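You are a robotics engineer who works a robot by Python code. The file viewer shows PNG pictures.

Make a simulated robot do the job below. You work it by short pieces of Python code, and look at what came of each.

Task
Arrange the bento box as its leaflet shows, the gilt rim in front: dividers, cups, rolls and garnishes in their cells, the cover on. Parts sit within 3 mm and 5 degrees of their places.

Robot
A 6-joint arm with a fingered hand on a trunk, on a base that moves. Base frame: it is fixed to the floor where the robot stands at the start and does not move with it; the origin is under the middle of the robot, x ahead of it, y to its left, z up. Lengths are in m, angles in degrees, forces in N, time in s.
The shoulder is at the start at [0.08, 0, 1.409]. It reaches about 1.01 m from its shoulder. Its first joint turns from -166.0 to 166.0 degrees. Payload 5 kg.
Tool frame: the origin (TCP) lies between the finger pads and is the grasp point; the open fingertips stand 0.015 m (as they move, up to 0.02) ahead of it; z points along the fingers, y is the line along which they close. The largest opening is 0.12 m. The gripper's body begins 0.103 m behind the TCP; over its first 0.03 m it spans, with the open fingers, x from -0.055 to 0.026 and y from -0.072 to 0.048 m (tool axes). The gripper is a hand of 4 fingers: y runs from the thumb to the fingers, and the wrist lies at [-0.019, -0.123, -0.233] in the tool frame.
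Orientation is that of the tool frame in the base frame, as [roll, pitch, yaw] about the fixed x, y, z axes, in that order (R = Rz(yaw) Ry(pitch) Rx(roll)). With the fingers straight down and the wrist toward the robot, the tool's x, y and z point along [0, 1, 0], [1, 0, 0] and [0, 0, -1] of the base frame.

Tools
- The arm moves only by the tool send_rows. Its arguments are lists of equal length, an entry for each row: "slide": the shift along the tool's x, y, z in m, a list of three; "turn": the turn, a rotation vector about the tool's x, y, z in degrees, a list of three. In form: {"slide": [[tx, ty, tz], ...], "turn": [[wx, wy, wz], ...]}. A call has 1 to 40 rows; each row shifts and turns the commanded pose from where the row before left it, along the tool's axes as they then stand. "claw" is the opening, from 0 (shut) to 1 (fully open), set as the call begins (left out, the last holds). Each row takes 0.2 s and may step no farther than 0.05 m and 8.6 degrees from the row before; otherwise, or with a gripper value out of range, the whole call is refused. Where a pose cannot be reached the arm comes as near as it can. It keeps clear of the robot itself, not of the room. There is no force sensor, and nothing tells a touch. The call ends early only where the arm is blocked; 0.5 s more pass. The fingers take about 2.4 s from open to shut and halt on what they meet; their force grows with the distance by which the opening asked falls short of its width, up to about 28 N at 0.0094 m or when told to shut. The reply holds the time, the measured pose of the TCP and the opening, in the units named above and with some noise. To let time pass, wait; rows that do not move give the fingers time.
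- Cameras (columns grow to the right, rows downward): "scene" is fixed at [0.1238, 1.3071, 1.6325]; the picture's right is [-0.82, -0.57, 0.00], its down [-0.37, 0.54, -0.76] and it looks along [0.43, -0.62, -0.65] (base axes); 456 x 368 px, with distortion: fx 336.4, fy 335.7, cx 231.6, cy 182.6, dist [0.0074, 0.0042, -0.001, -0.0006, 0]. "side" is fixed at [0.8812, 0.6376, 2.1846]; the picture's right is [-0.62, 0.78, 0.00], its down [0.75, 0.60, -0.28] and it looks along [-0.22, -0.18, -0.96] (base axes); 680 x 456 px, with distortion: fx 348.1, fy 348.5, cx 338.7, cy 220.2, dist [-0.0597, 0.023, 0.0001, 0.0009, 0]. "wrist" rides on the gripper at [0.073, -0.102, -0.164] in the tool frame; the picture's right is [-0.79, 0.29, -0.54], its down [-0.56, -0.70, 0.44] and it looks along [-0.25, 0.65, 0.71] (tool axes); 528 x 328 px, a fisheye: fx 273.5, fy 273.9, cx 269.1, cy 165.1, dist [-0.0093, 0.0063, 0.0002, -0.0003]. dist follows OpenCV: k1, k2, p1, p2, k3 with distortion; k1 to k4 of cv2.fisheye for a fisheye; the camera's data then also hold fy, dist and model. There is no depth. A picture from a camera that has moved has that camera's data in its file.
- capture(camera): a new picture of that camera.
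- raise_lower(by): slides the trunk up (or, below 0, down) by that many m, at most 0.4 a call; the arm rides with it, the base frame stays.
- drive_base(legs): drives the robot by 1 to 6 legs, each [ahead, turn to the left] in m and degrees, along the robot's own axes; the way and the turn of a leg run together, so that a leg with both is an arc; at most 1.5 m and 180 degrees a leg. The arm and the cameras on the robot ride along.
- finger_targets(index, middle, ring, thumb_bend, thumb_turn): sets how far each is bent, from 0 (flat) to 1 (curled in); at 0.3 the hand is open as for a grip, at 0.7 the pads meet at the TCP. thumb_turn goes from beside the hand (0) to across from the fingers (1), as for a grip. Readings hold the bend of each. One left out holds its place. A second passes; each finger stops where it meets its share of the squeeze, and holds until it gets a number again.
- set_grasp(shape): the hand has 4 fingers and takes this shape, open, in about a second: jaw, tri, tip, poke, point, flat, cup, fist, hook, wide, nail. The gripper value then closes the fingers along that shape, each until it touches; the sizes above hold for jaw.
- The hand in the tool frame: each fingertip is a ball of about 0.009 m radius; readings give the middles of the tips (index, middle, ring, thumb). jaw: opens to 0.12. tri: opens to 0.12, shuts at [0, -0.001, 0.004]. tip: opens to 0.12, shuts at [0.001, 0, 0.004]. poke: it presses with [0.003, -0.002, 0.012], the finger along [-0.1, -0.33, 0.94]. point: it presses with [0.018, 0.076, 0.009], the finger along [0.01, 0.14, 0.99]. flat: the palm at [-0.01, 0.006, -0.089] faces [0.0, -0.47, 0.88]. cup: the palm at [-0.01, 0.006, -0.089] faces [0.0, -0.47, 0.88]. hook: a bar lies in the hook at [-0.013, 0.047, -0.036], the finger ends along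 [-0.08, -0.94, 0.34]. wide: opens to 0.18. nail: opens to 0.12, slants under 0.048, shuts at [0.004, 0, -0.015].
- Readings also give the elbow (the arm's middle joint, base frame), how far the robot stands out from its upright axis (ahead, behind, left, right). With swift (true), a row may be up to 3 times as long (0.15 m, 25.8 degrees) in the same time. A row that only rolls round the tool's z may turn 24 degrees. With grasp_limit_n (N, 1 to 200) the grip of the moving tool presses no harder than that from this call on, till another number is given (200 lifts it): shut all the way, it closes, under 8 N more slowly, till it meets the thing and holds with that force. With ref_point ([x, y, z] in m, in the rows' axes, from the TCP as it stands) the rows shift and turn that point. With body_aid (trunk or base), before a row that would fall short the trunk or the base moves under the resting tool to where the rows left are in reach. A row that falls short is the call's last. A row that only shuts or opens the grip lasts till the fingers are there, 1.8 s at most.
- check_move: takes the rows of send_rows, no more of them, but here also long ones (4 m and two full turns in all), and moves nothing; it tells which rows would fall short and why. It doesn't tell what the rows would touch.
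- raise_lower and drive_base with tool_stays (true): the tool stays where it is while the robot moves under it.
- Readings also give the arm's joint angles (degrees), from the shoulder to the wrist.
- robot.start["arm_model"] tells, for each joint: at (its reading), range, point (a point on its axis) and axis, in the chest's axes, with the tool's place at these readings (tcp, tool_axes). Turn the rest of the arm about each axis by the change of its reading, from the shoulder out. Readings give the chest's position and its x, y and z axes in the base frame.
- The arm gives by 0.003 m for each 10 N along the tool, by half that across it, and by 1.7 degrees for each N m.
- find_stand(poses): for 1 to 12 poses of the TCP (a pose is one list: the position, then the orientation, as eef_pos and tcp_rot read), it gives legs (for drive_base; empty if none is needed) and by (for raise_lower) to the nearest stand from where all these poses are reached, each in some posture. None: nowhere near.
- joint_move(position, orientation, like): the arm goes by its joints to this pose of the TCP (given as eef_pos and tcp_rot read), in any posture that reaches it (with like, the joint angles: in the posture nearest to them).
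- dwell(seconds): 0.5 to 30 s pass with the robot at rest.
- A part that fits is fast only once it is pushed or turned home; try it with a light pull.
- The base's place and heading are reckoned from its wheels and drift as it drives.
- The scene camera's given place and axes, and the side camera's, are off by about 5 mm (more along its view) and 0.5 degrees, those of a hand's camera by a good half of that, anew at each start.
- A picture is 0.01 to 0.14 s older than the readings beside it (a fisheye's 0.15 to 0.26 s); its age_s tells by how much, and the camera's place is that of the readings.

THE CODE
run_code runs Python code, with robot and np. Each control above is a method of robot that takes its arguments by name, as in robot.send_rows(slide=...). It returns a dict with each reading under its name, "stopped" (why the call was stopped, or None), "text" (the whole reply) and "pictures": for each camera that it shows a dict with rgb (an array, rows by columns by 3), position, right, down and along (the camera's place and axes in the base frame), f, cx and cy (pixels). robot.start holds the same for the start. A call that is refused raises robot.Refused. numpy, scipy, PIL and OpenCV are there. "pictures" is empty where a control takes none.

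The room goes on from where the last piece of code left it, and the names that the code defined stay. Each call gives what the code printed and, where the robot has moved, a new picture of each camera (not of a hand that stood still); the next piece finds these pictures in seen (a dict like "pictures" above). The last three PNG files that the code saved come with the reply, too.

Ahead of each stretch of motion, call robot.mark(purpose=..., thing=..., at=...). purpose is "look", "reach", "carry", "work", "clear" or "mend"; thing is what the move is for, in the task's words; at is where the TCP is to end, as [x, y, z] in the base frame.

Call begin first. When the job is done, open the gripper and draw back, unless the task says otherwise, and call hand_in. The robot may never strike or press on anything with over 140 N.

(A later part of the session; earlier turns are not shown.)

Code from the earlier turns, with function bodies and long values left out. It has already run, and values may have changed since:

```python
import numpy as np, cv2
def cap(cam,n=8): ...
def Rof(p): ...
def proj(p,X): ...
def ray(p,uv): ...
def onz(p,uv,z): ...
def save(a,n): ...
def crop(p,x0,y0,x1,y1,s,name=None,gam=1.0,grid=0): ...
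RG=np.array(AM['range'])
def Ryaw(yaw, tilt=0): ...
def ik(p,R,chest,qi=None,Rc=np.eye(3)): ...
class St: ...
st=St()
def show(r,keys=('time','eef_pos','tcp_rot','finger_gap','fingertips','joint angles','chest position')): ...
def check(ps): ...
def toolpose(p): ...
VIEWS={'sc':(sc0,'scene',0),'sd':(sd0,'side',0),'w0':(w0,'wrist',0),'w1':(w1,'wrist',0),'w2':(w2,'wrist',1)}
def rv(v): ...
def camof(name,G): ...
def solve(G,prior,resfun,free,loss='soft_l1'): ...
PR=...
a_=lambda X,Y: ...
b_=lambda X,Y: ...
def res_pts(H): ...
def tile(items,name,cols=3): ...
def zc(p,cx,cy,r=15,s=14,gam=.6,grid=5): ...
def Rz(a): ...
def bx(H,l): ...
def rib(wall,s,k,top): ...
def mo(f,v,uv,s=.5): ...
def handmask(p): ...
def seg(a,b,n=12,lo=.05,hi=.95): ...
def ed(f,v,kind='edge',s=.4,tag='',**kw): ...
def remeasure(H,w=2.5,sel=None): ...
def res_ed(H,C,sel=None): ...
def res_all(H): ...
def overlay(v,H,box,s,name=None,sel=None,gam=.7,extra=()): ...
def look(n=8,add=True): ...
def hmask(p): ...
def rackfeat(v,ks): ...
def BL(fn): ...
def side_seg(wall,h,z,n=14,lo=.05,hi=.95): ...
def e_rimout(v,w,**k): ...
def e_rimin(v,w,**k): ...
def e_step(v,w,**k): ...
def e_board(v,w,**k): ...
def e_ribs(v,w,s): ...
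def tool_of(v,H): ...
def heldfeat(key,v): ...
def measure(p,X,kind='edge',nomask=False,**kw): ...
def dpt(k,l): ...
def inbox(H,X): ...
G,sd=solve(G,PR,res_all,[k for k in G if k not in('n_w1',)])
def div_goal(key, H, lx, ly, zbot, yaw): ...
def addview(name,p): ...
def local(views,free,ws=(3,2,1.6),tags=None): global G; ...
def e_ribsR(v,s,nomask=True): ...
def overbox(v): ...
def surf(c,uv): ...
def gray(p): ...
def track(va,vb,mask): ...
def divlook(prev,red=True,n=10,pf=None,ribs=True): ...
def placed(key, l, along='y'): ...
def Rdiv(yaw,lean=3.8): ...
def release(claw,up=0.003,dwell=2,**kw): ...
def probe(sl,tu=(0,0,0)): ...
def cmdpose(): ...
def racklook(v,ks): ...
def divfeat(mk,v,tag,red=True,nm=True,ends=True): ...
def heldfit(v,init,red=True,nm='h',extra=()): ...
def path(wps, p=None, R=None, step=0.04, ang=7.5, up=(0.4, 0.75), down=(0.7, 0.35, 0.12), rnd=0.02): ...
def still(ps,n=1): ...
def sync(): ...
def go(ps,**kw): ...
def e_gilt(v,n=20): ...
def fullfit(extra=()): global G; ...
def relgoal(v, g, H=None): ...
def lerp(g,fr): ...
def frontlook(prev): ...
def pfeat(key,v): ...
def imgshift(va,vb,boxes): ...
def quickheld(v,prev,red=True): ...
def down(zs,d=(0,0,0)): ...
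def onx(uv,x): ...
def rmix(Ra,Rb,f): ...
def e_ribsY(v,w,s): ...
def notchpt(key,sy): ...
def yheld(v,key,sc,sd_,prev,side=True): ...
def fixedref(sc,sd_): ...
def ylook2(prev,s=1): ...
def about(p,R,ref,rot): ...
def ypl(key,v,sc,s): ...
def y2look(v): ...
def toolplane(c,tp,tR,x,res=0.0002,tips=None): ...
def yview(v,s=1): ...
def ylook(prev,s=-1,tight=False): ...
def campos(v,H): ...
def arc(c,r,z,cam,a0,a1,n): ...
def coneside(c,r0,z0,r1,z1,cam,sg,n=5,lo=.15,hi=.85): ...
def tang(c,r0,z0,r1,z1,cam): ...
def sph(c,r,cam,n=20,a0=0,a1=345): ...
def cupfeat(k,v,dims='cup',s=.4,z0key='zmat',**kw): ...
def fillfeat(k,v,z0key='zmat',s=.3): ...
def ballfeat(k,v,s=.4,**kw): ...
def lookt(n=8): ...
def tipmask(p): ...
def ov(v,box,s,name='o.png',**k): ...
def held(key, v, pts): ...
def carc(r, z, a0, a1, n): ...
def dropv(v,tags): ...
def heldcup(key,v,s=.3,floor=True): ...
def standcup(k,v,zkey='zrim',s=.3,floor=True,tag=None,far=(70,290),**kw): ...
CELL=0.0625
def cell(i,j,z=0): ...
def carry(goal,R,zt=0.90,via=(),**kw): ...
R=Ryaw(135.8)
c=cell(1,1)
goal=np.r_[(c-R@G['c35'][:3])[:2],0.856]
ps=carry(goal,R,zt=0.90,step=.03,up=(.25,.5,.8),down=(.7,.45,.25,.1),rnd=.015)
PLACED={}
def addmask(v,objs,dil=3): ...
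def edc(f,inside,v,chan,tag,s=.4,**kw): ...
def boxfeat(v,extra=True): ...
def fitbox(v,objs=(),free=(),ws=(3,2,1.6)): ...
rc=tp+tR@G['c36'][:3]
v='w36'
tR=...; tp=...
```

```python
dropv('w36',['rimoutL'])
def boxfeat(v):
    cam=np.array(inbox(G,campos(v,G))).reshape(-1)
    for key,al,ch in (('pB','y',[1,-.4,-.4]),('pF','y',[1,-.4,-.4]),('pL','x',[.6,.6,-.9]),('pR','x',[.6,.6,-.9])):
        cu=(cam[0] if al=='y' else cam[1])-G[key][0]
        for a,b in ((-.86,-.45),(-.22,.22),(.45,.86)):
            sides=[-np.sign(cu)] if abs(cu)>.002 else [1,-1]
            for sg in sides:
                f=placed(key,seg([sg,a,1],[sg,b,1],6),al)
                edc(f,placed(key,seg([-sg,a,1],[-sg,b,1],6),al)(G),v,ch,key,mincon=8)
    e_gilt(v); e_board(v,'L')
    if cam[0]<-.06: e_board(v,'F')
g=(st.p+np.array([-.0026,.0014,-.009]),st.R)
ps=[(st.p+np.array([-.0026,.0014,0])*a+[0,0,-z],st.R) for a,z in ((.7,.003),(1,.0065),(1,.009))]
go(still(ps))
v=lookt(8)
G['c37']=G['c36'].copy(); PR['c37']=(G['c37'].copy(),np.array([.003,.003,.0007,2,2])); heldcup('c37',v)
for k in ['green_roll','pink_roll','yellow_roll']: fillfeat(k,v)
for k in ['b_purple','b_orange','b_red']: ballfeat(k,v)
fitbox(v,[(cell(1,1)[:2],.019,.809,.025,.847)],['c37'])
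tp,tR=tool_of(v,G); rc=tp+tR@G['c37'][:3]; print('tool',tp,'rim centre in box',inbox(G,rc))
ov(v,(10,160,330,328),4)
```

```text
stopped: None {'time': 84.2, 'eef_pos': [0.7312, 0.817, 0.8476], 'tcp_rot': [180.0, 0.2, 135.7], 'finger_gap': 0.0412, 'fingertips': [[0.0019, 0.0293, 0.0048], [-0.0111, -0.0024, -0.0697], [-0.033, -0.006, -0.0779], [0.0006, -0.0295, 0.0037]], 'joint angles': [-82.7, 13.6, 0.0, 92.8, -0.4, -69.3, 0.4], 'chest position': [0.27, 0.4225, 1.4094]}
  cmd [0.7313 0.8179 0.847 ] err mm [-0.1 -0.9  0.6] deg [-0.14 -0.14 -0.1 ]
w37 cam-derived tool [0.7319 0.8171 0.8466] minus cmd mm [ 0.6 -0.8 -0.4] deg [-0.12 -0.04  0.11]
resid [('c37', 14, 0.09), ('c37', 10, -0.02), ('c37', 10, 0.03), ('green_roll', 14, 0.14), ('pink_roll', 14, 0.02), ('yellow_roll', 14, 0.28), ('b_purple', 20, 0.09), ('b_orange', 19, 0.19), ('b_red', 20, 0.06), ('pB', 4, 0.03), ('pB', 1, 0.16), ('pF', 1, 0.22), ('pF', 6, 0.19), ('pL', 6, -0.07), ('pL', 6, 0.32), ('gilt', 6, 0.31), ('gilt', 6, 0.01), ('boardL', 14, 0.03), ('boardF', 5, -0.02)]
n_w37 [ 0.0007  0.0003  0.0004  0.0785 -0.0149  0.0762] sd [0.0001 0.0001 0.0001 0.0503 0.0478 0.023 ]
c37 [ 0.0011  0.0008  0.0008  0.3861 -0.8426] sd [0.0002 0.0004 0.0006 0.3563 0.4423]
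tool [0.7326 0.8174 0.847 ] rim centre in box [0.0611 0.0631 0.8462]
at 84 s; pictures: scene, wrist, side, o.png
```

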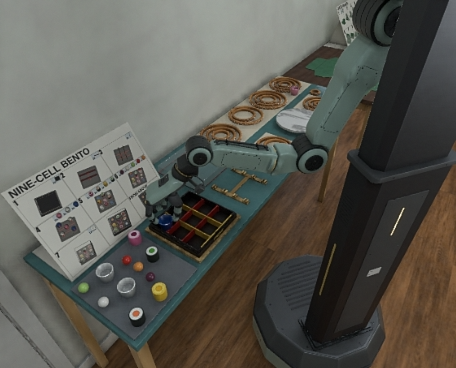

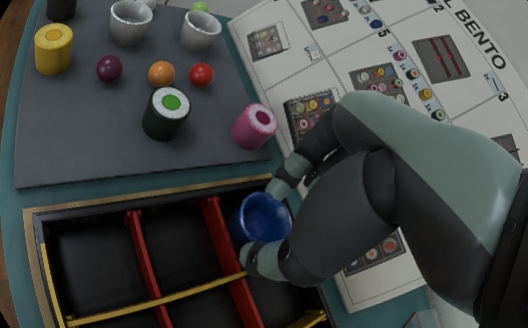

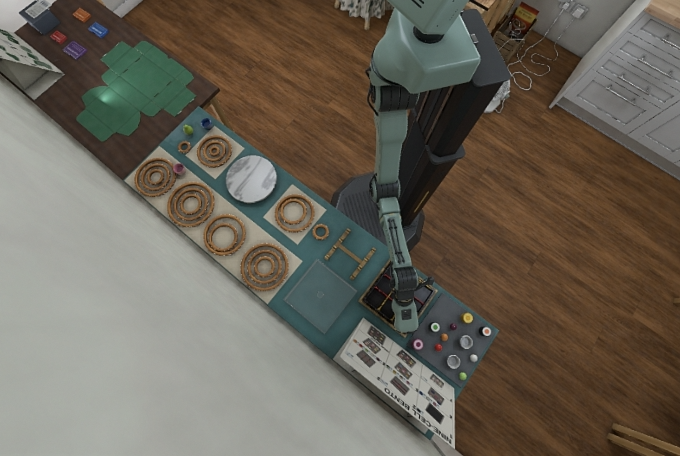

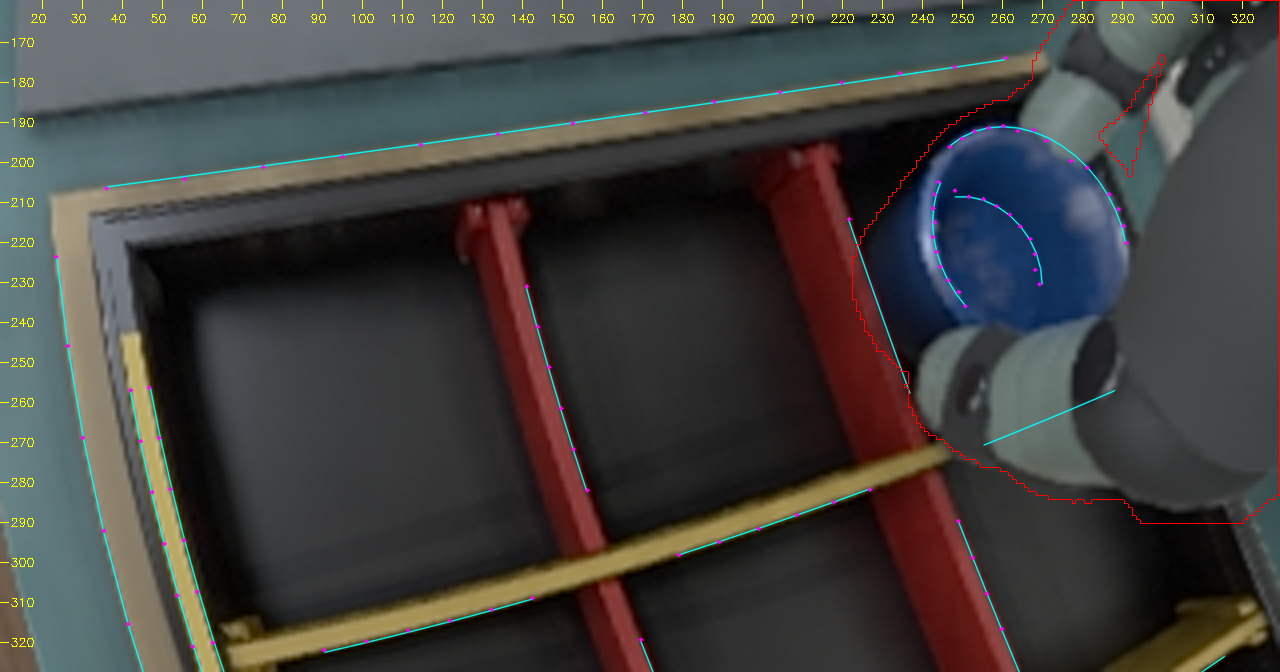

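```python
v='w37'; c=camof(v,G); tp,tR=tool_of(v,G)
def onx(uv,x):
    d=ray(c,uv)[0]@tR; o=(c['position']-tp)@tR; return o+d*(x-o[0])/d[0]
for nm,uv,x in (('tip',(273,191),.002),('dip',(286,174),.004),('mid',(296,163),.005),('pip',(304,152),.007),('prox',(325,133),.010)): print(nm,onx(uv,x))
print(proj(c,tp+np.array(VIEWS[v][0]['tips'])@tR.T))
sc=cap('scene',12); VIEWS['sc37']=(sc,'scene',0); cs=camof('sc37',G)
a=crop(cs,125,160,215,240,10,None,.8,10)
for y in (-.06,-.045,-.03,0,.03,.045,.06,.075):
    for z in (.004,-.011,-.026,-.041):
        u=proj(cs,tp+tR@[0,y,z])[0]; cv2.circle(a,(int((u[0]-125+.5)*10),int((u[1]-160+.5)*10)),3,(255,255,0),-1)
save(a,'o.png')
Rc=np.array(st.r['chest axes']).T
for nm,p,yaw in (('pink',(0.830,-0.291,0.842),35),('pink',(0.830,-0.291,0.842),45),('blue2',(0.598,-0.359,0.842),20),('blue2',(0.598,-0.359,0.842),30)):
    for cz in (1.25,1.29,1.31,1.33):
        print(nm,yaw,cz,ik(p,Ryaw(yaw),np.array([.27,.4227,cz]),Rc=Rc))
```

```text
tip [0.002  0.0309 0.0058]
dip [ 0.004   0.0387 -0.0119]
mid [ 0.005   0.0421 -0.0251]
pip [ 0.007   0.0451 -0.0364]
prox [ 0.01    0.0426 -0.0637]
[[273.2388 192.0705]
 [346.4928 196.9501]
 [379.4514 214.8953]
 [252.7579 254.9361]]
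pink 35 1.25 (array([ 18.,  58.,   0.,  40.,  -0., -61.,   0.]), 1.6117545608069196e-08, array([0.55, 0.08, 1.07]))
pink 35 1.29 (array([ 18.,  58.,   0.,  32.,  -0., -54.,   0.]), 2.924035940212931e-09, array([0.55, 0.08, 1.11]))
pink 35 1.31 (array([ 18.,  60.,   0.,  26.,  -0., -49.,   0.]), 2.708072522874571e-10, array([0.55, 0.07, 1.14]))
pink 35 1.33 (array([ 18.,  65.,   0.,  12.,  -0., -40.,   1.]), 0.0005109257619063615, array([0.56, 0.06, 1.19]))
pink 45 1.25 (array([ 20.,  60.,   0.,  37.,   8., -60., -13.]), 5.754546965780204e-13, array([0.54, 0.07, 1.08]))
pink 45 1.29 (array([ 20.,  61.,   0.,  27.,   9., -52., -14.]), 4.171123617069612e-11, array([0.54, 0.06, 1.12]))
pink 45 1.31 (array([ 20.,  64.,   0.,  17.,  10., -45., -16.]), 4.732610193803819e-10, array([0.55, 0.06, 1.17]))
pink 45 1.33 (array([ 20.,  65.,   0.,  12.,  10., -40., -17.]), 0.004258260686911222, array([0.55, 0.06, 1.19]))
blue2 20 1.25 (array([ 36.,  47.,   0.,  62.,   1., -72.,  -2.]), 1.2170081325376998e-08, array([0.43, 0.07, 1.  ]))
blue2 20 1.29 (array([ 36.,  46.,   0.,  58.,   1., -67.,  -2.]), 4.0078613542299236e-12, array([0.43, 0.07, 1.03]))
blue2 20 1.31 (array([ 36.,  45.,   0.,  55.,   1., -64.,  -2.]), 2.0579641394970562e-11, array([0.43, 0.07, 1.05]))
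blue2 20 1.33 (array([ 36.,  45.,   0.,  52.,   1., -60.,  -2.]), 1.393348639559044e-10, array([0.43, 0.08, 1.07]))
blue2 30 1.25 (array([ 37.,  48.,   0.,  60.,   9., -72., -14.]), 6.78919622643336e-13, array([0.43, 0.06, 1.01]))
blue2 30 1.29 (array([ 37.,  47.,   0.,  56.,   9., -66., -15.]), 2.0294130474732248e-10, array([0.42, 0.06, 1.04]))
blue2 30 1.31 (array([ 37.,  47.,   0.,  53.,   9., -63., -15.]), 8.244359374793914e-10, array([0.42, 0.07, 1.06]))
blue2 30 1.33 (array([ 37.,  46.,   0.,  50.,   9., -60., -16.]), 3.4221467471679172e-09, array([0.42, 0.07, 1.08]))
at 84 s; pictures: o.png
```

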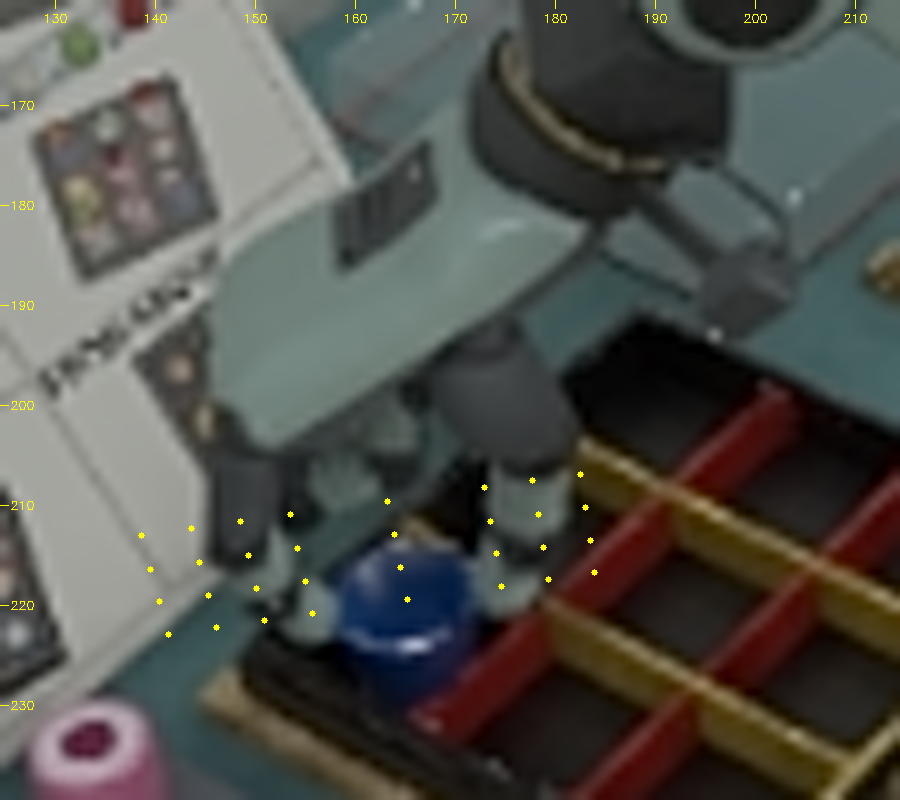

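```python
print(RG)
tests=[('cell%d%d'%(i,j),cell(i,j,z),135.8) for i,j,z in ((-1,-1,.847),(-1,-1,.90),(-1,-1,.92),(0,0,.90),(-1,0,.90),(0,-1,.90))]
tests+=[('green',(0.7599,1.1152,.823),148),('greenUp',(0.7599,1.1152,.87),148),('white',(0.6816,1.1119,.823),155),('silverB',(0.7422,1.0524,.844),140),('salmon',(0.5749,1.0918,.842),140),('mid',(0.80,0.30,.93),80),('mid2',(0.82,0.10,.93),60),('mid3',(0.74,0.55,.93),110)]
for cz in (1.23,1.26,1.29):
    print('chest',cz)
    for nm,p,yaw in tests:
        q,e,E=ik(p,Ryaw(yaw),np.array([.27,.4227,cz]),Rc=Rc); print('  ',nm,round(p[2],3),q,round(e,4),E)
```

```text
[[-164.  164.]
 [ -66.  124.]
 [   0.    0.]
 [   2.  147.]
 [-164.  164.]
 [-115.  115.]
 [-172.  172.]]
chest 1.23
   cell-1-1 0.847 [ -83.    4.    0.  140.   -0. -107.    0.] 0.0 [0.38 0.42 0.83]
   cell-1-1 0.9 [ -83.   10.    0.  145.   -0. -115.    0.] 0.0087 [0.41 0.45 0.84]
   cell-1-1 0.92 [ -83.   10.    0.  146.    0. -115.    0.] 0.0189 [0.41 0.45 0.84]
   cell00 0.9 [ -83.   20.    0.  129.   -0. -112.    0.] 0.0 [0.46 0.5  0.86]
   cell-10 0.9 [ -90.   16.    0.  136.   -5. -115.    4.] 0.0012 [0.42 0.5  0.85]
   cell0-1 0.9 [ -75.   16.    0.  136.    5. -115.   -4.] 0.0012 [0.45 0.47 0.85]
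   green 0.823 [-95.  70.   0.  14.  -1. -47.   1.] 0.0 [0.54 0.71 1.13]
   greenUp 0.87 [-95.  66.   0.  30.  -1. -60.   1.] 0.0 [0.53 0.71 1.1 ]
   white 0.823 [-100.   54.    0.   48.    1.  -65.   -2.] 0.0 [0.49 0.69 1.02]
   silverB 0.844 [-95.  49.   0.  61.  -6. -74.   9.] 0.0 [0.51 0.66 0.99]
   salmon 0.842 [-110.   44.    0.   71.  -14.  -81.   22.] 0.0 [0.42 0.67 0.96]
   mid 0.93 [ -24.   18.    0.  138.    2. -115.   -1.] 0.0146 [0.49 0.34 0.85]
   mid2 0.93 [  -5.   29.    0.  121.    1. -112.   -1.] 0.0 [0.53 0.25 0.89]
   mid3 0.93 [ -57.   14.    0.  143.   -0. -115.    1.] 0.0205 [0.46 0.42 0.84]
chest 1.26
   cell-1-1 0.847 [ -83.    0.    0.  138.   -0. -101.    0.] 0.0 [0.36 0.4  0.85]
   cell-1-1 0.9 [ -83.    7.    0.  142.   -0. -112.    0.] 0.0 [0.4  0.44 0.86]
   cell-1-1 0.92 [ -83.    9.    0.  144.   -0. -115.    0.] 0.0035 [0.41 0.45 0.86]
   cell00 0.9 [ -83.   17.    0.  127.   -0. -107.    0.] 0.0 [0.44 0.49 0.88]
   cell-10 0.9 [ -90.   12.    0.  134.   -5. -110.    5.] 0.0 [0.41 0.48 0.87]
   cell0-1 0.9 [ -75.   12.    0.  134.    4. -110.   -4.] 0.0 [0.43 0.45 0.87]
   green 0.823 [-95.  69.   0.  12.  -1. -43.   2.] 0.0054 [0.54 0.71 1.15]
   greenUp 0.87 [-95.  67.   0.  24.  -1. -54.   1.] 0.0 [0.54 0.71 1.14]
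   white 0.823 [-100.   53.    0.   44.    1.  -61.   -2.] 0.0 [0.49 0.69 1.05]
   silverB 0.844 [-95.  48.   0.  58.  -6. -70.   9.] 0.0 [0.5  0.66 1.02]
   salmon 0.842 [-110.   43.    0.   69.  -14.  -77.   23.] 0.0 [0.42 0.67 0.99]
   mid 0.93 [ -24.   17.    0.  135.    1. -115.   -1.] 0.0 [0.49 0.34 0.88]
   mid2 0.93 [  -5.   25.    0.  120.    1. -108.   -1.] 0.0 [0.51 0.27 0.91]
   mid3 0.93 [ -57.   13.    0.  141.   -1. -115.    1.] 0.0054 [0.45 0.42 0.87]
chest 1.29
   cell-1-1 0.847 [-83.  -3.   0. 135.  -0. -95.   0.] 0.0 [0.35 0.39 0.88]
   cell-1-1 0.9 [ -83.    3.    0.  140.   -0. -106.    0.] 0.0 [0.38 0.42 0.89]
   cell-1-1 0.92 [ -83.    6.    0.  141.   -0. -110.    0.] 0.0 [0.39 0.43 0.89]
   cell00 0.9 [ -83.   13.    0.  125.   -0. -102.    0.] 0.0 [0.43 0.47 0.9 ]
   cell-10 0.9 [ -90.    9.    0.  132.   -5. -104.    5.] 0.0 [0.39 0.46 0.89]
   cell0-1 0.9 [ -75.    9.    0.  132.    4. -104.   -4.] 0.0 [0.41 0.44 0.89]
   green 0.823 [-95.  66.   0.  12.  -1. -39.   2.] 0.0119 [0.53 0.71 1.16]
   greenUp 0.87 [-95.  70.   0.  12.  -1. -45.   1.] 0.0021 [0.54 0.71 1.19]
   white 0.823 [-100.   54.    0.   39.    1.  -56.   -2.] 0.0 [0.49 0.69 1.08]
   silverB 0.844 [-95.  47.   0.  55.  -6. -66.  10.] 0.0 [0.5  0.65 1.04]
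   salmon 0.842 [-110.   42.    0.   66.  -15.  -73.   24.] 0.0 [0.42 0.66 1.01]
   mid 0.93 [ -24.   13.    0.  133.    1. -109.   -1.] 0.0 [0.46 0.35 0.9 ]
   mid2 0.93 [  -5.   22.    0.  118.    1. -103.   -1.] 0.0 [0.49 0.28 0.93]
   mid3 0.93 [ -58.   10.    0.  139.   -1. -111.    1.] 0.0 [0.43 0.41 0.9 ]
at 84 s; pictures: none, as the robot has not moved
```

```python
go([(st.p+np.array([.0009,-.0006,-.001]),st.R)])
robot.mark(purpose='clear',thing='blue cup',at=[0.732,0.817,0.89])
ps=down([0,-.002,-.01,-.025,-.043])
go(ps,claw=0.46)
PLACED['blue_cup']=(cell(1,1)[:2],.018,.809,.0235,.846)
v=lookt(8); crop(VIEWS[v][0],0,0,528,328,2,'w.png',gam=.7)
ps=path([(np.array([.745,.70,.95]),Ryaw(125)),(np.array([.81,.35,1.01]),Ryaw(86)),(np.array([.83,-.05,1.02]),Ryaw(50)),(np.array([.830,-.291,1.02]),Ryaw(35))],step=.047,rnd=.06,up=(.3,.6,.85),down=(.8,.55,.3,.12))
print(len(ps),check(ps))
```

```text
stopped: None {'time': 84.6, 'eef_pos': [0.7323, 0.8163, 0.8465], 'tcp_rot': [179.9, 0.2, 135.7], 'finger_gap': 0.0412, 'fingertips': [[0.0019, 0.0293, 0.0048], [-0.0111, -0.0024, -0.0697], [-0.033, -0.006, -0.0779], [0.0006, -0.0295, 0.0037]], 'joint angles': [-82.6, 13.6, 0.0, 92.7, -0.4, -69.2, 0.3], 'chest position': [0.2698, 0.4226, 1.4095]}
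  cmd [0.7322 0.8173 0.846 ] err mm [ 0.1 -1.   0.5] deg [-0.07 -0.21 -0.1 ]
stopped: None {'time': 87.1, 'eef_pos': [0.7305, 0.8144, 0.8901], 'tcp_rot': [180.0, 0.2, 135.7], 'finger_gap': 0.0562, 'fingertips': [[-0.0004, 0.0375, 0.005], [-0.0111, -0.0044, -0.0564], [-0.0333, -0.008, -0.0658], [-0.0003, -0.0382, 0.0035]], 'joint angles': [-82.8, 14.7, 0.0, 98.5, -0.5, -76.1, 0.4], 'chest position': [0.2701, 0.4228, 1.4094]}
  cmd [0.7322 0.8173 0.889 ] err mm [-1.7 -2.9  1.1] deg [-0.14 -0.14 -0.1 ]
w38 cam-derived tool [0.7302 0.8159 0.8881] minus cmd mm [-2.1 -1.4 -0.9] deg [-0.16 -0.2   0.1 ]
28 every row is in reach
at 87 s; pictures: scene, wrist, side, w.png
```

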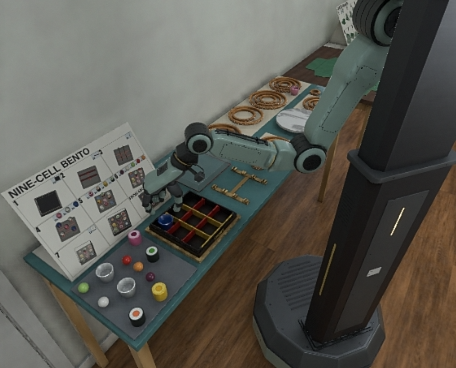

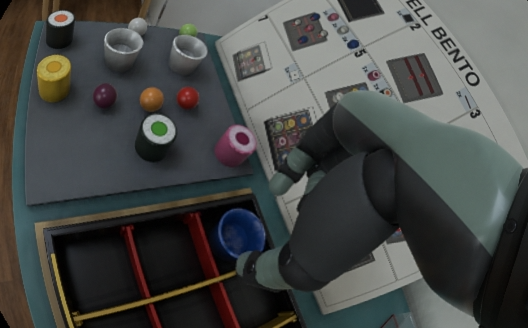

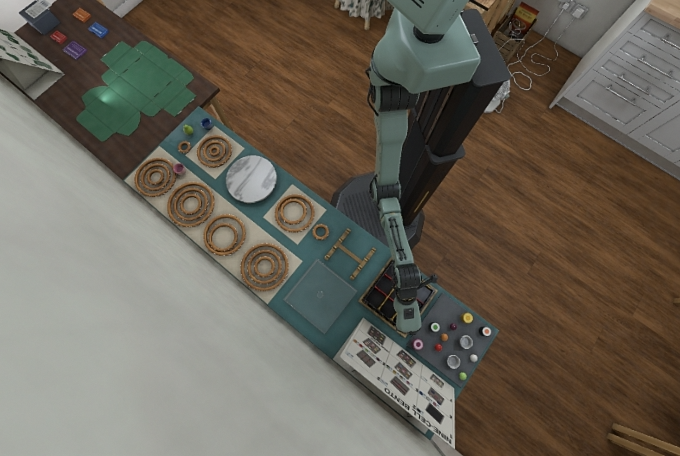

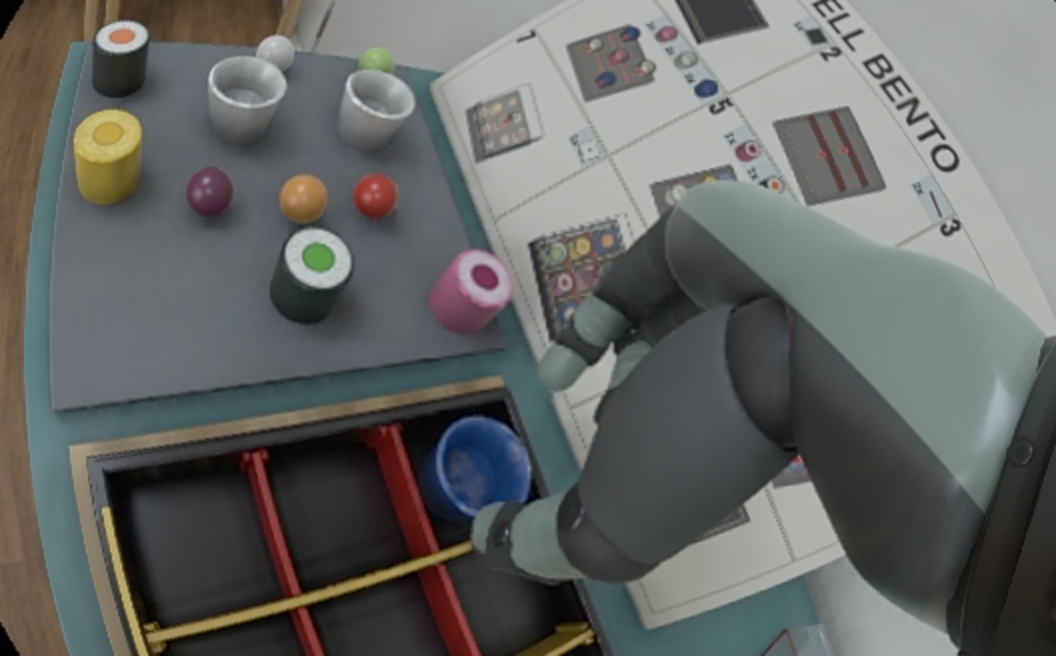

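```python
v='w38'; PR['n_'+v]=(np.zeros(6),np.array([.002]*3+[.15]*3))
G['zbox']=0.846; PR['zbox']=(0.846,.0015)
G['P_blue1']=cell(1,1)[:2].copy()
for k in ['green_roll','pink_roll','yellow_roll','salmon_roll']: fillfeat(k,v)
for k in ['b_purple','b_orange','b_red']: ballfeat(k,v)
fitbox(v)
standcup('P_blue1',v,'zbox',nomask=True,far=(100,250))
local([v],['P_blue1','zbox'],tags=['P_blue1']); print(inbox(G,np.r_[G['P_blue1'],G['zbox']]))
ov(v,(160,170,300,290),8)
```

```text
resid [('green_roll', 14, 0.06), ('pink_roll', 14, 0.0), ('yellow_roll', 14, 0.25), ('salmon_roll', 14, 0.07), ('b_purple', 20, -0.01), ('b_orange', 20, 0.08), ('b_red', 20, 0.01), ('pB', 5, 0.2), ('pB', 4, 0.18), ('pF', 1, -0.05), ('pF', 6, -0.05), ('pL', 1, 0.08), ('pL', 6, -0.04), ('pL', 6, -0.1), ('pR', 1, -0.01), ('gilt', 6, 0.41), ('gilt', 6, 0.33), ('boardL', 14, -0.14), ('boardF', 5, 0.57)]
n_w38 [ 0.0023  0.0006 -0.0006  0.3126  0.0515  0.1609] sd [0.0001 0.0001 0.0002 0.0543 0.0593 0.0231]
resid [('P_blue1', 17, 0.05), ('P_blue1', 9, 0.04), ('P_blue1', 8, -0.12)]
P_blue1 [0.7316 0.8172] sd [0.0004 0.0001]
zbox 0.8484 sd 0.0005
[0.0604 0.0616 0.8484]
at 87 s; pictures: o.png
```

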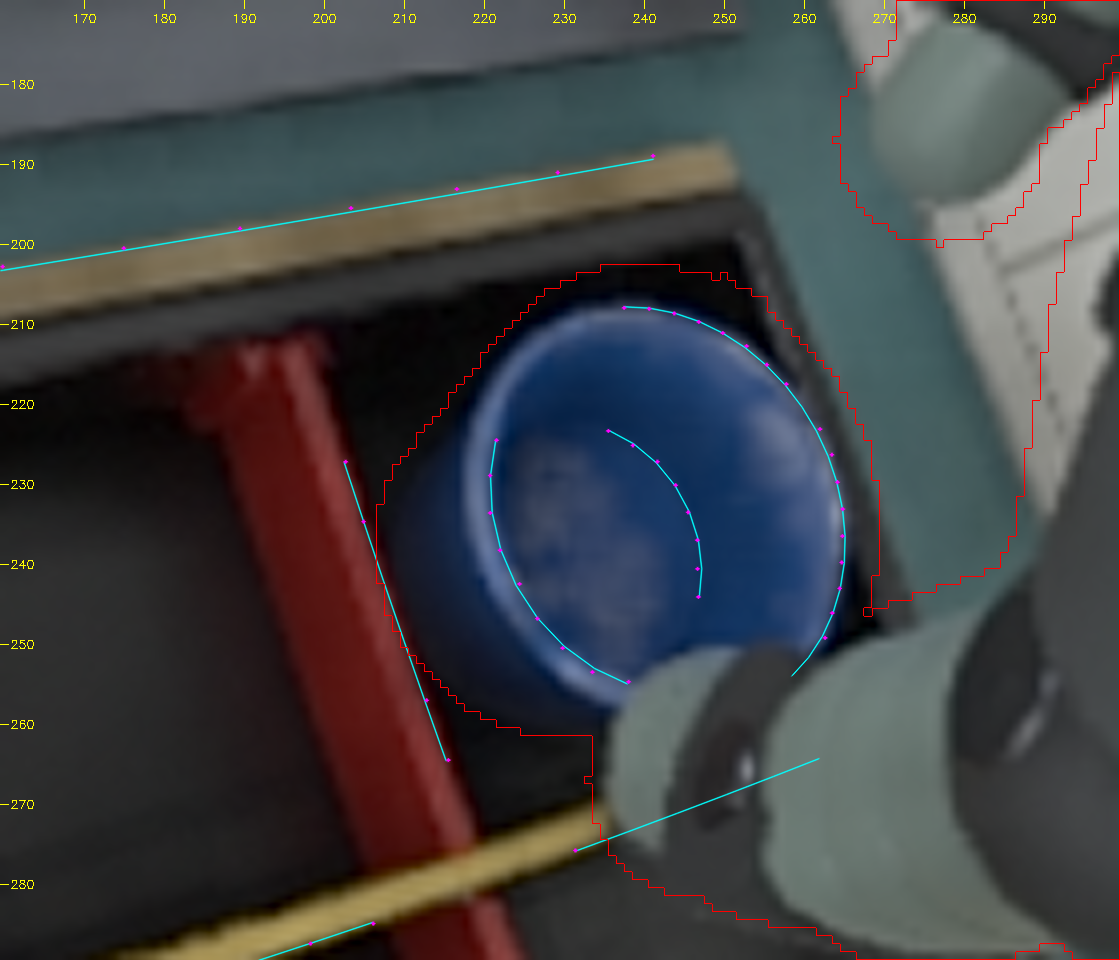

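```python
sync()
robot.mark(purpose='reach',thing='pink cup',at=[0.830,-0.291,0.841])
ps=path([(np.array([.745,.70,.95]),Ryaw(125)),(np.array([.81,.35,1.01]),Ryaw(86)),(np.array([.83,-.05,1.02]),Ryaw(50)),(np.array([.830,-.291,1.02]),Ryaw(35))],step=.047,rnd=.06,up=(.3,.6,.85),down=(.8,.55,.3,.12))
go(ps,claw=0.55)
r=robot.raise_lower(by=-0.12); st.r=r; show(r); sync()
v=lookt(8); crop(VIEWS[v][0],0,0,528,328,2,'w.png',gam=.8,grid=20)
```

```text
commanded [0.7322 0.8172 0.889 ] [180.       0.     135.8107]
stopped: None {'time': 93.3, 'eef_pos': [0.8296, -0.2896, 1.0217], 'tcp_rot': [-179.7, -0.1, 34.9], 'finger_gap': 0.0639, 'fingertips': [[-0.0002, 0.042, 0.0056], [-0.0111, -0.0044, -0.0564], [-0.0333, -0.008, -0.0658], [-0.0002, -0.0433, 0.0041]], 'joint angles': [18.3, 58.2, 0.0, 42.9, -0.1, -64.2, 0.3], 'chest position': [0.2698, 0.4223, 1.4094]}
  cmd [ 0.83  -0.291  1.02 ] err mm [-0.4  1.4  1.7] deg [ 0.3   0.09 -0.1 ]
stopped: None {'time': 95.2, 'eef_pos': [0.8291, -0.2901, 0.9021], 'tcp_rot': [-179.9, 0.0, 34.9], 'finger_gap': 0.0639, 'fingertips': [[-0.0002, 0.042, 0.0056], [-0.0111, -0.0044, -0.0564], [-0.0333, -0.008, -0.0658], [-0.0002, -0.0433, 0.0041]], 'joint angles': [18.2, 58.2, 0.0, 43.0, -0.1, -64.3, 0.4], 'chest position': [0.2696, 0.4238, 1.2873]}
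commanded [ 0.8299 -0.2901  0.901 ] [180.      -0.0192  35.0194]
w39 cam-derived tool [ 0.8305 -0.2916  0.9005] minus cmd mm [ 0.6 -1.5 -0.5] deg [ 0.05  0.02 -0.04]
at 95 s; pictures: scene, wrist, side, w.png
```

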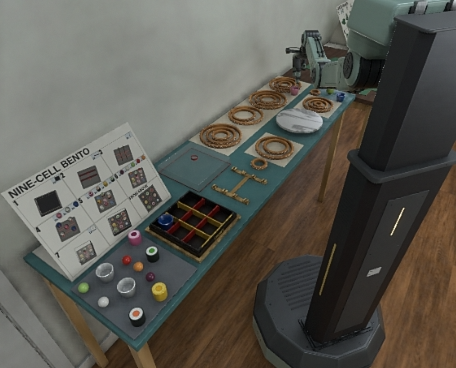

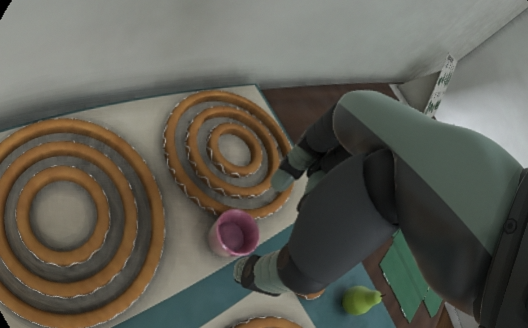

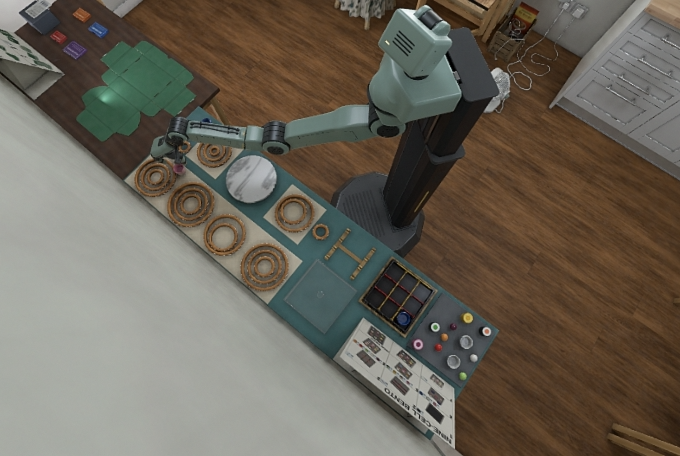

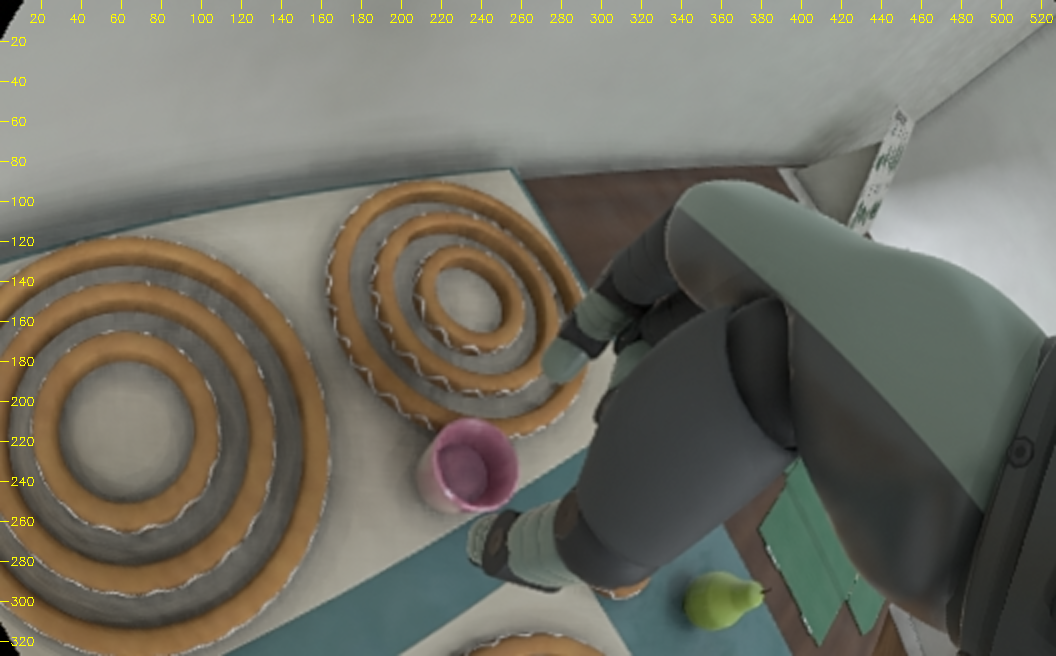

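```python
v='w39'; c=camof(v,G)
G['zfar']=0.8392; PR['zfar']=(0.8392,.001)
G['pink_cup']=onz(c,(237.5,231.5),.8392)[0][:2]; print(G['pink_cup'])
standcup('pink_cup',v,'zfar',nomask=True)
local([v],['pink_cup','zfar'],tags=['pink_cup'])
VIEWS['sc39']=(cap('scene',12),'scene',0); VIEWS['sd39']=(cap('side',12),'side',0)
cam=campos(v,G)
ex=[arc(G['pink_cup'],.0178,.802,cam,-70,70,20)]
a=ov(v,(195,190,285,275),8,None,extra=ex)
ring=arc(G['pink_cup'],.0233,G['zfar'],cam,0,360,40)
b=overlay('sc39',G,(275,70,360,115),8,None,extra=[ring]); d=overlay('sd39',G,(160,110,245,195),8,None,extra=[ring])
tile([a,d,b],'o.png',2); print(tool_of(v,G)[0])
```

```text
[ 0.8346 -0.3005]
resid [('pink_cup', 20, -0.15), ('pink_cup', 9, 0.02), ('pink_cup', 8, 0.46)]
pink_cup [ 0.8344 -0.3015] sd [0.0001 0.0004]
zfar 0.8385 sd 0.0006
[ 0.8305 -0.2916  0.9005]
at 95 s; pictures: o.png
```

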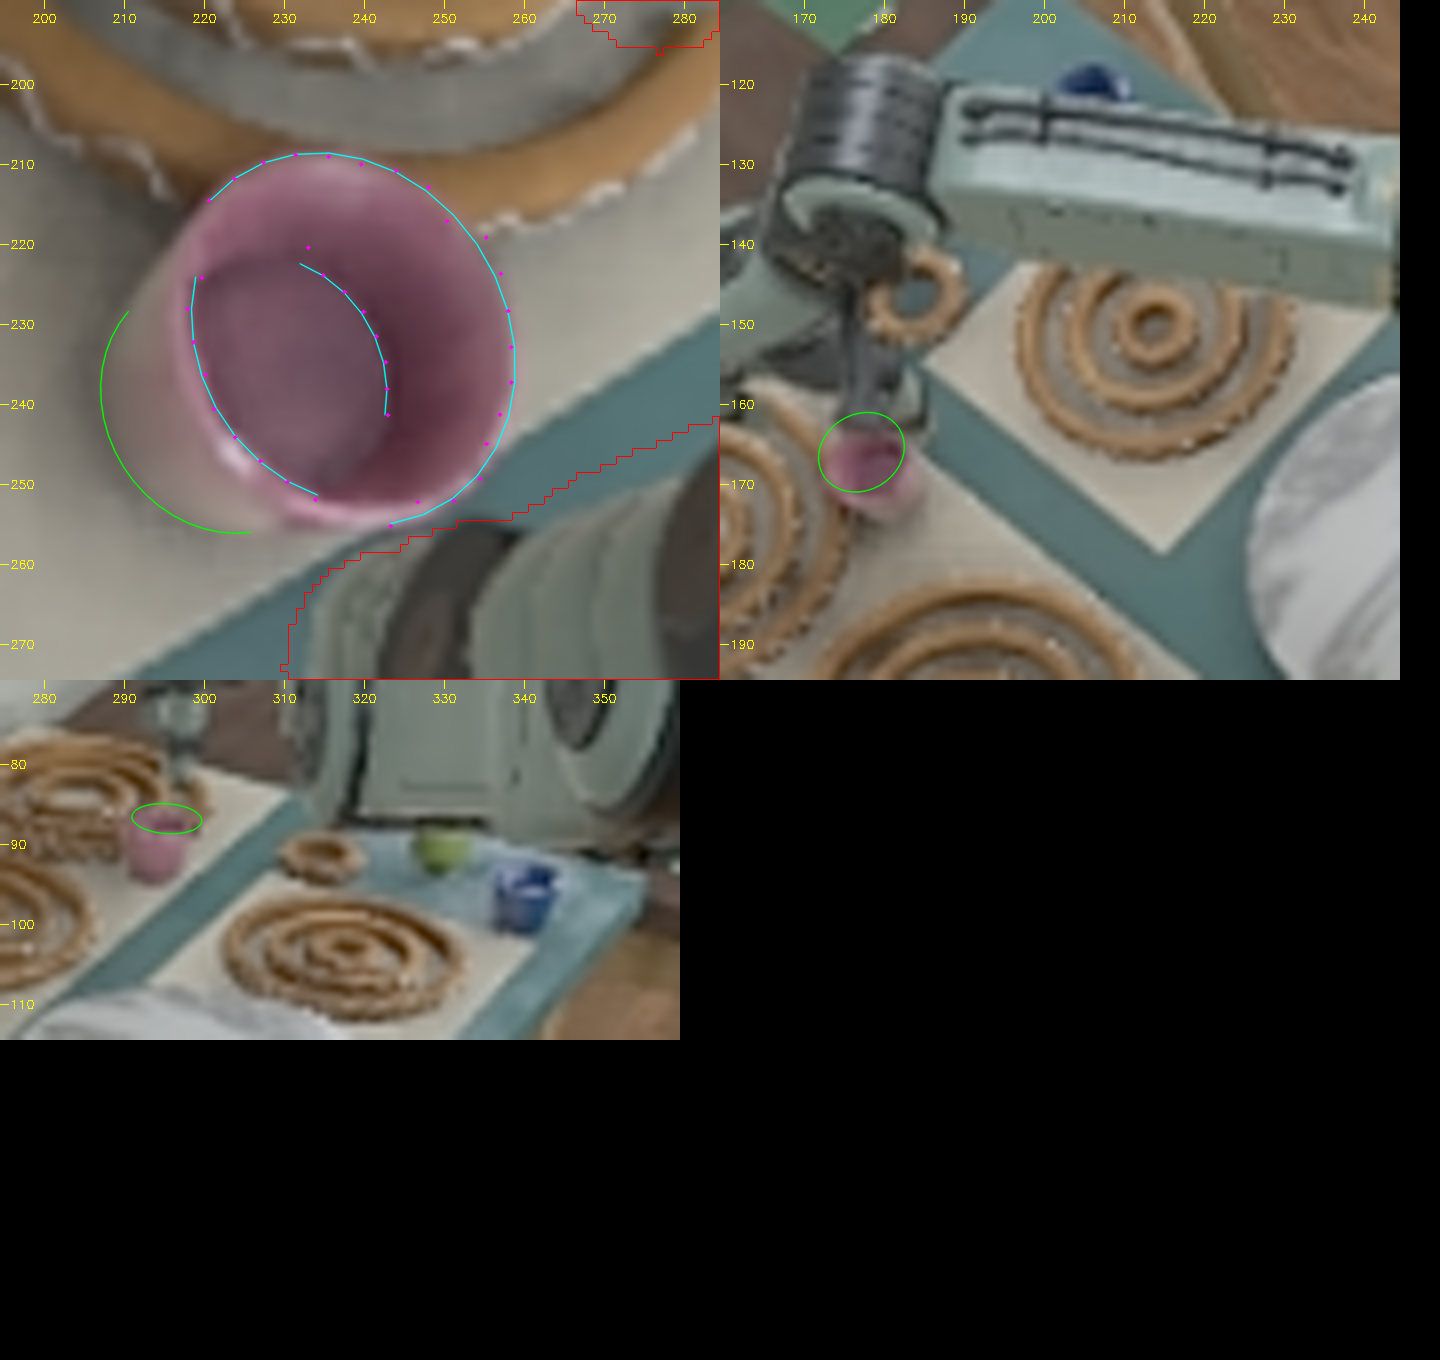

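```python
R=Ryaw(35); off=np.array([.001,.0005,.001])
g=relgoal('w39',(np.r_[G['pink_cup']+[0,.0003],0.839]-R@off,R)); g=(g[0],R); print(g[0])
ps=[(st.p+(g[0]-st.p)*np.array([a,a,b]),R) for a,b in ((.25,.12),(.6,.35),(.9,.6),(1,.82),(1,.95),(1,1))]
go(still(ps))
v=lookt(8)
G['c40']=np.array([.001,.0005,.001,0,0]); PR['c40']=(G['c40'].copy(),np.array([.004,.004,.001,.2,.2])); heldcup('c40',v)
local([v],['c40']); ov(v,(200,160,330,290),6)
```

```text
[ 0.8327 -0.2999  0.8405]
stopped: None {'time': 96.8, 'eef_pos': [0.8329, -0.3006, 0.8415], 'tcp_rot': [-179.8, -0.1, 35.0], 'finger_gap': 0.0639, 'fingertips': [[-0.0002, 0.042, 0.0056], [-0.0111, -0.0044, -0.0564], [-0.0333, -0.008, -0.0658], [-0.0002, -0.0433, 0.0041]], 'joint angles': [18.5, 63.4, 0.0, 21.8, 0.1, -48.4, 0.0], 'chest position': [0.2698, 0.4236, 1.2872]}
  cmd [ 0.8327 -0.2999  0.8405] err mm [ 0.2 -0.7  1. ] deg [0.22 0.03 0.  ]
w40 cam-derived tool [ 0.8343 -0.2997  0.8386] minus cmd mm [ 1.6  0.2 -2. ] deg [ 0.24 -0.06  0.03]
resid [('c40', 16, 0.26), ('c40', 10, -0.04), ('c40', 10, -1.16)]
c40 [ 0.0005  0.0008  0.0023 -0.3076 -0.2533] sd [0.0002 0.0004 0.0006 0.1756 0.1848]
at 97 s; pictures: scene, wrist, side, o.png
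```

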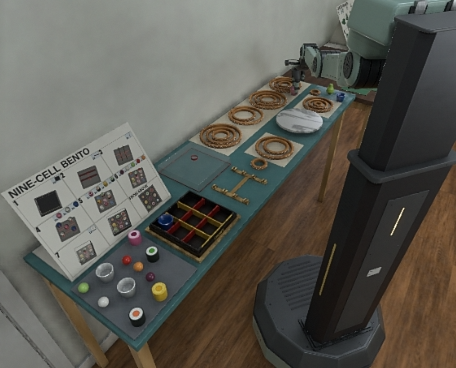

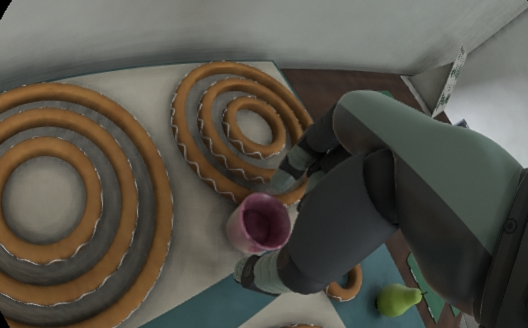

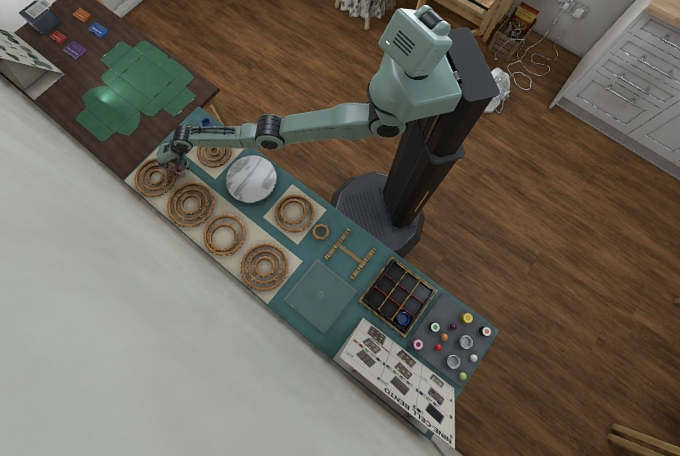

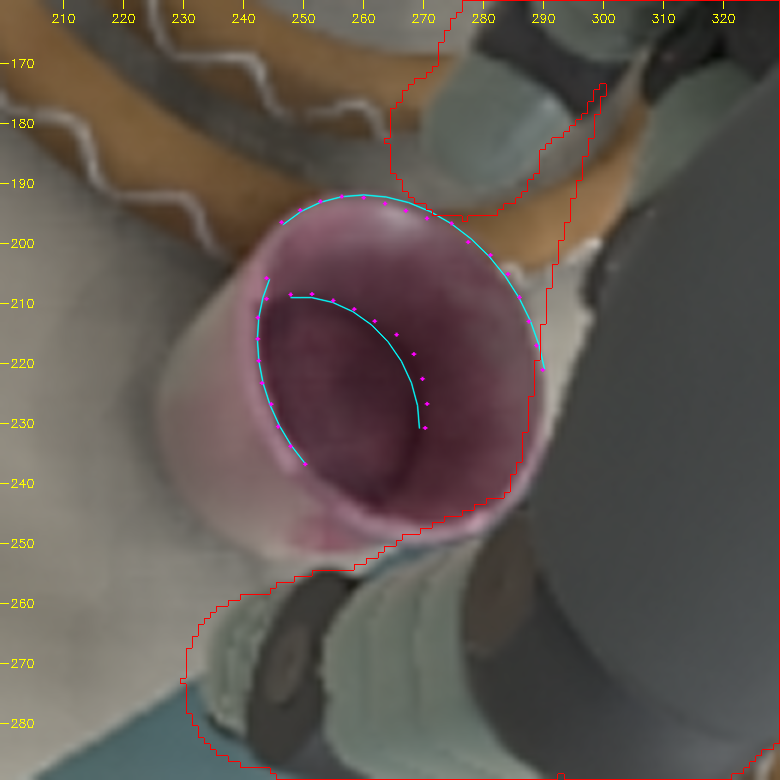

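```python
r=go([(st.p,st.R)],claw=0,grasp_limit_n=6)
v=lookt(8)
G['c41']=G['c40'].copy(); PR['c41']=(G['c41'].copy(),np.array([.004,.004,.001,.3,.3])); heldcup('c41',v,floor=False)
local([v],['c41']); ov(v,(200,160,330,290),6,'o1.png')
assert 0.039<r['finger_gap']<0.047
R=Ryaw(135.8); goal=np.r_[(cell(0,0)-R@np.array([.001,.0008,0]))[:2]+[-.0003,-.0003],0.857]
robot.mark(purpose='carry',thing='pink cup',at=[float(goal[0]),float(goal[1]),0.847])
wps=[(np.r_[st.p[:2],.90],st.R),(np.array([.835,-.15,.93]),Ryaw(45)),(np.array([.82,.30,.93]),Ryaw(83)),(np.array([.735,.62,.915]),Ryaw(120)),(np.r_[goal[:2],.90],R),(goal,R)]
ps=path(wps,step=.042,rnd=.025,up=(.2,.45,.75),down=(.75,.5,.35,.2,.08))
print(len(ps),check(ps)); print(np.array([p for p,_ in ps])[[0,1,2,3,4,-8,-7,-6,-5,-4,-3,-2,-1]])
go(still(ps))
v=lookt(8); crop(VIEWS[v][0],0,0,528,328,2,'w.png',gam=.7)
```

```text
stopped: None {'time': 98.5, 'eef_pos': [0.833, -0.3005, 0.8414], 'tcp_rot': [-179.9, -0.1, 35.0], 'finger_gap': 0.0424, 'fingertips': [[-0.0004, 0.0297, 0.0048], [-0.0108, -0.0034, -0.0624], [-0.0327, -0.0079, -0.0711], [0.0002, -0.0314, 0.0041]], 'joint angles': [18.5, 63.4, 0.0, 21.9, 0.1, -48.4, 0.1], 'chest position': [0.2698, 0.4236, 1.2873]}
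  cmd [ 0.8327 -0.2999  0.8405] err mm [ 0.3 -0.6  0.9] deg [ 0.14 -0.02  0.  ]
w41 cam-derived tool [ 0.8345 -0.2997  0.8384] minus cmd mm [ 1.7  0.2 -2.1] deg [ 0.21 -0.07  0.03]
resid [('c41', 13, 0.1), ('c41', 10, 0.06)]
c41 [ 0.0003 -0.0001  0.0029  0.1515 -0.3635] sd [0.0002 0.0005 0.0007 0.2723 0.2691]
33 every row is in reach
[[ 0.8327 -0.2999  0.8489]
 [ 0.8327 -0.2999  0.8678]
 [ 0.8328 -0.2932  0.8937]
 [ 0.8333 -0.2596  0.9081]
 [ 0.834  -0.2185  0.9163]
 [ 0.7229  0.6456  0.9121]
 [ 0.705   0.6833  0.9079]
 [ 0.6872  0.721   0.9036]
 [ 0.6761  0.7445  0.8957]
 [ 0.6725  0.7521  0.8823]
 [ 0.672   0.7532  0.8687]
 [ 0.672   0.7532  0.8604]
 [ 0.672   0.7532  0.857 ]]
stopped: None {'time': 105.7, 'eef_pos': [0.6727, 0.7528, 0.8574], 'tcp_rot': [-179.8, 0.1, 135.8], 'finger_gap': 0.0403, 'fingertips': [[-0.0004, 0.0297, 0.0048], [-0.0113, -0.0031, -0.07], [-0.0327, -0.0051, -0.078], [0.0002, -0.0314, 0.0041]], 'joint angles': [-82.5, 9.5, 0.0, 122.6, -0.2, -95.2, 0.1], 'chest position': [0.27, 0.424, 1.2873]}
  cmd [0.672  0.7532 0.857 ] err mm [ 0.7 -0.4  0.4] deg [-0.21  0.07 -0.  ]
w42 cam-derived tool [0.6719 0.7529 0.8562] minus cmd mm [-0.1 -0.3 -0.8] deg [-0.19  0.07  0.11]
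at 106 s; pictures: scene, wrist, side, o1.png, w.png
```

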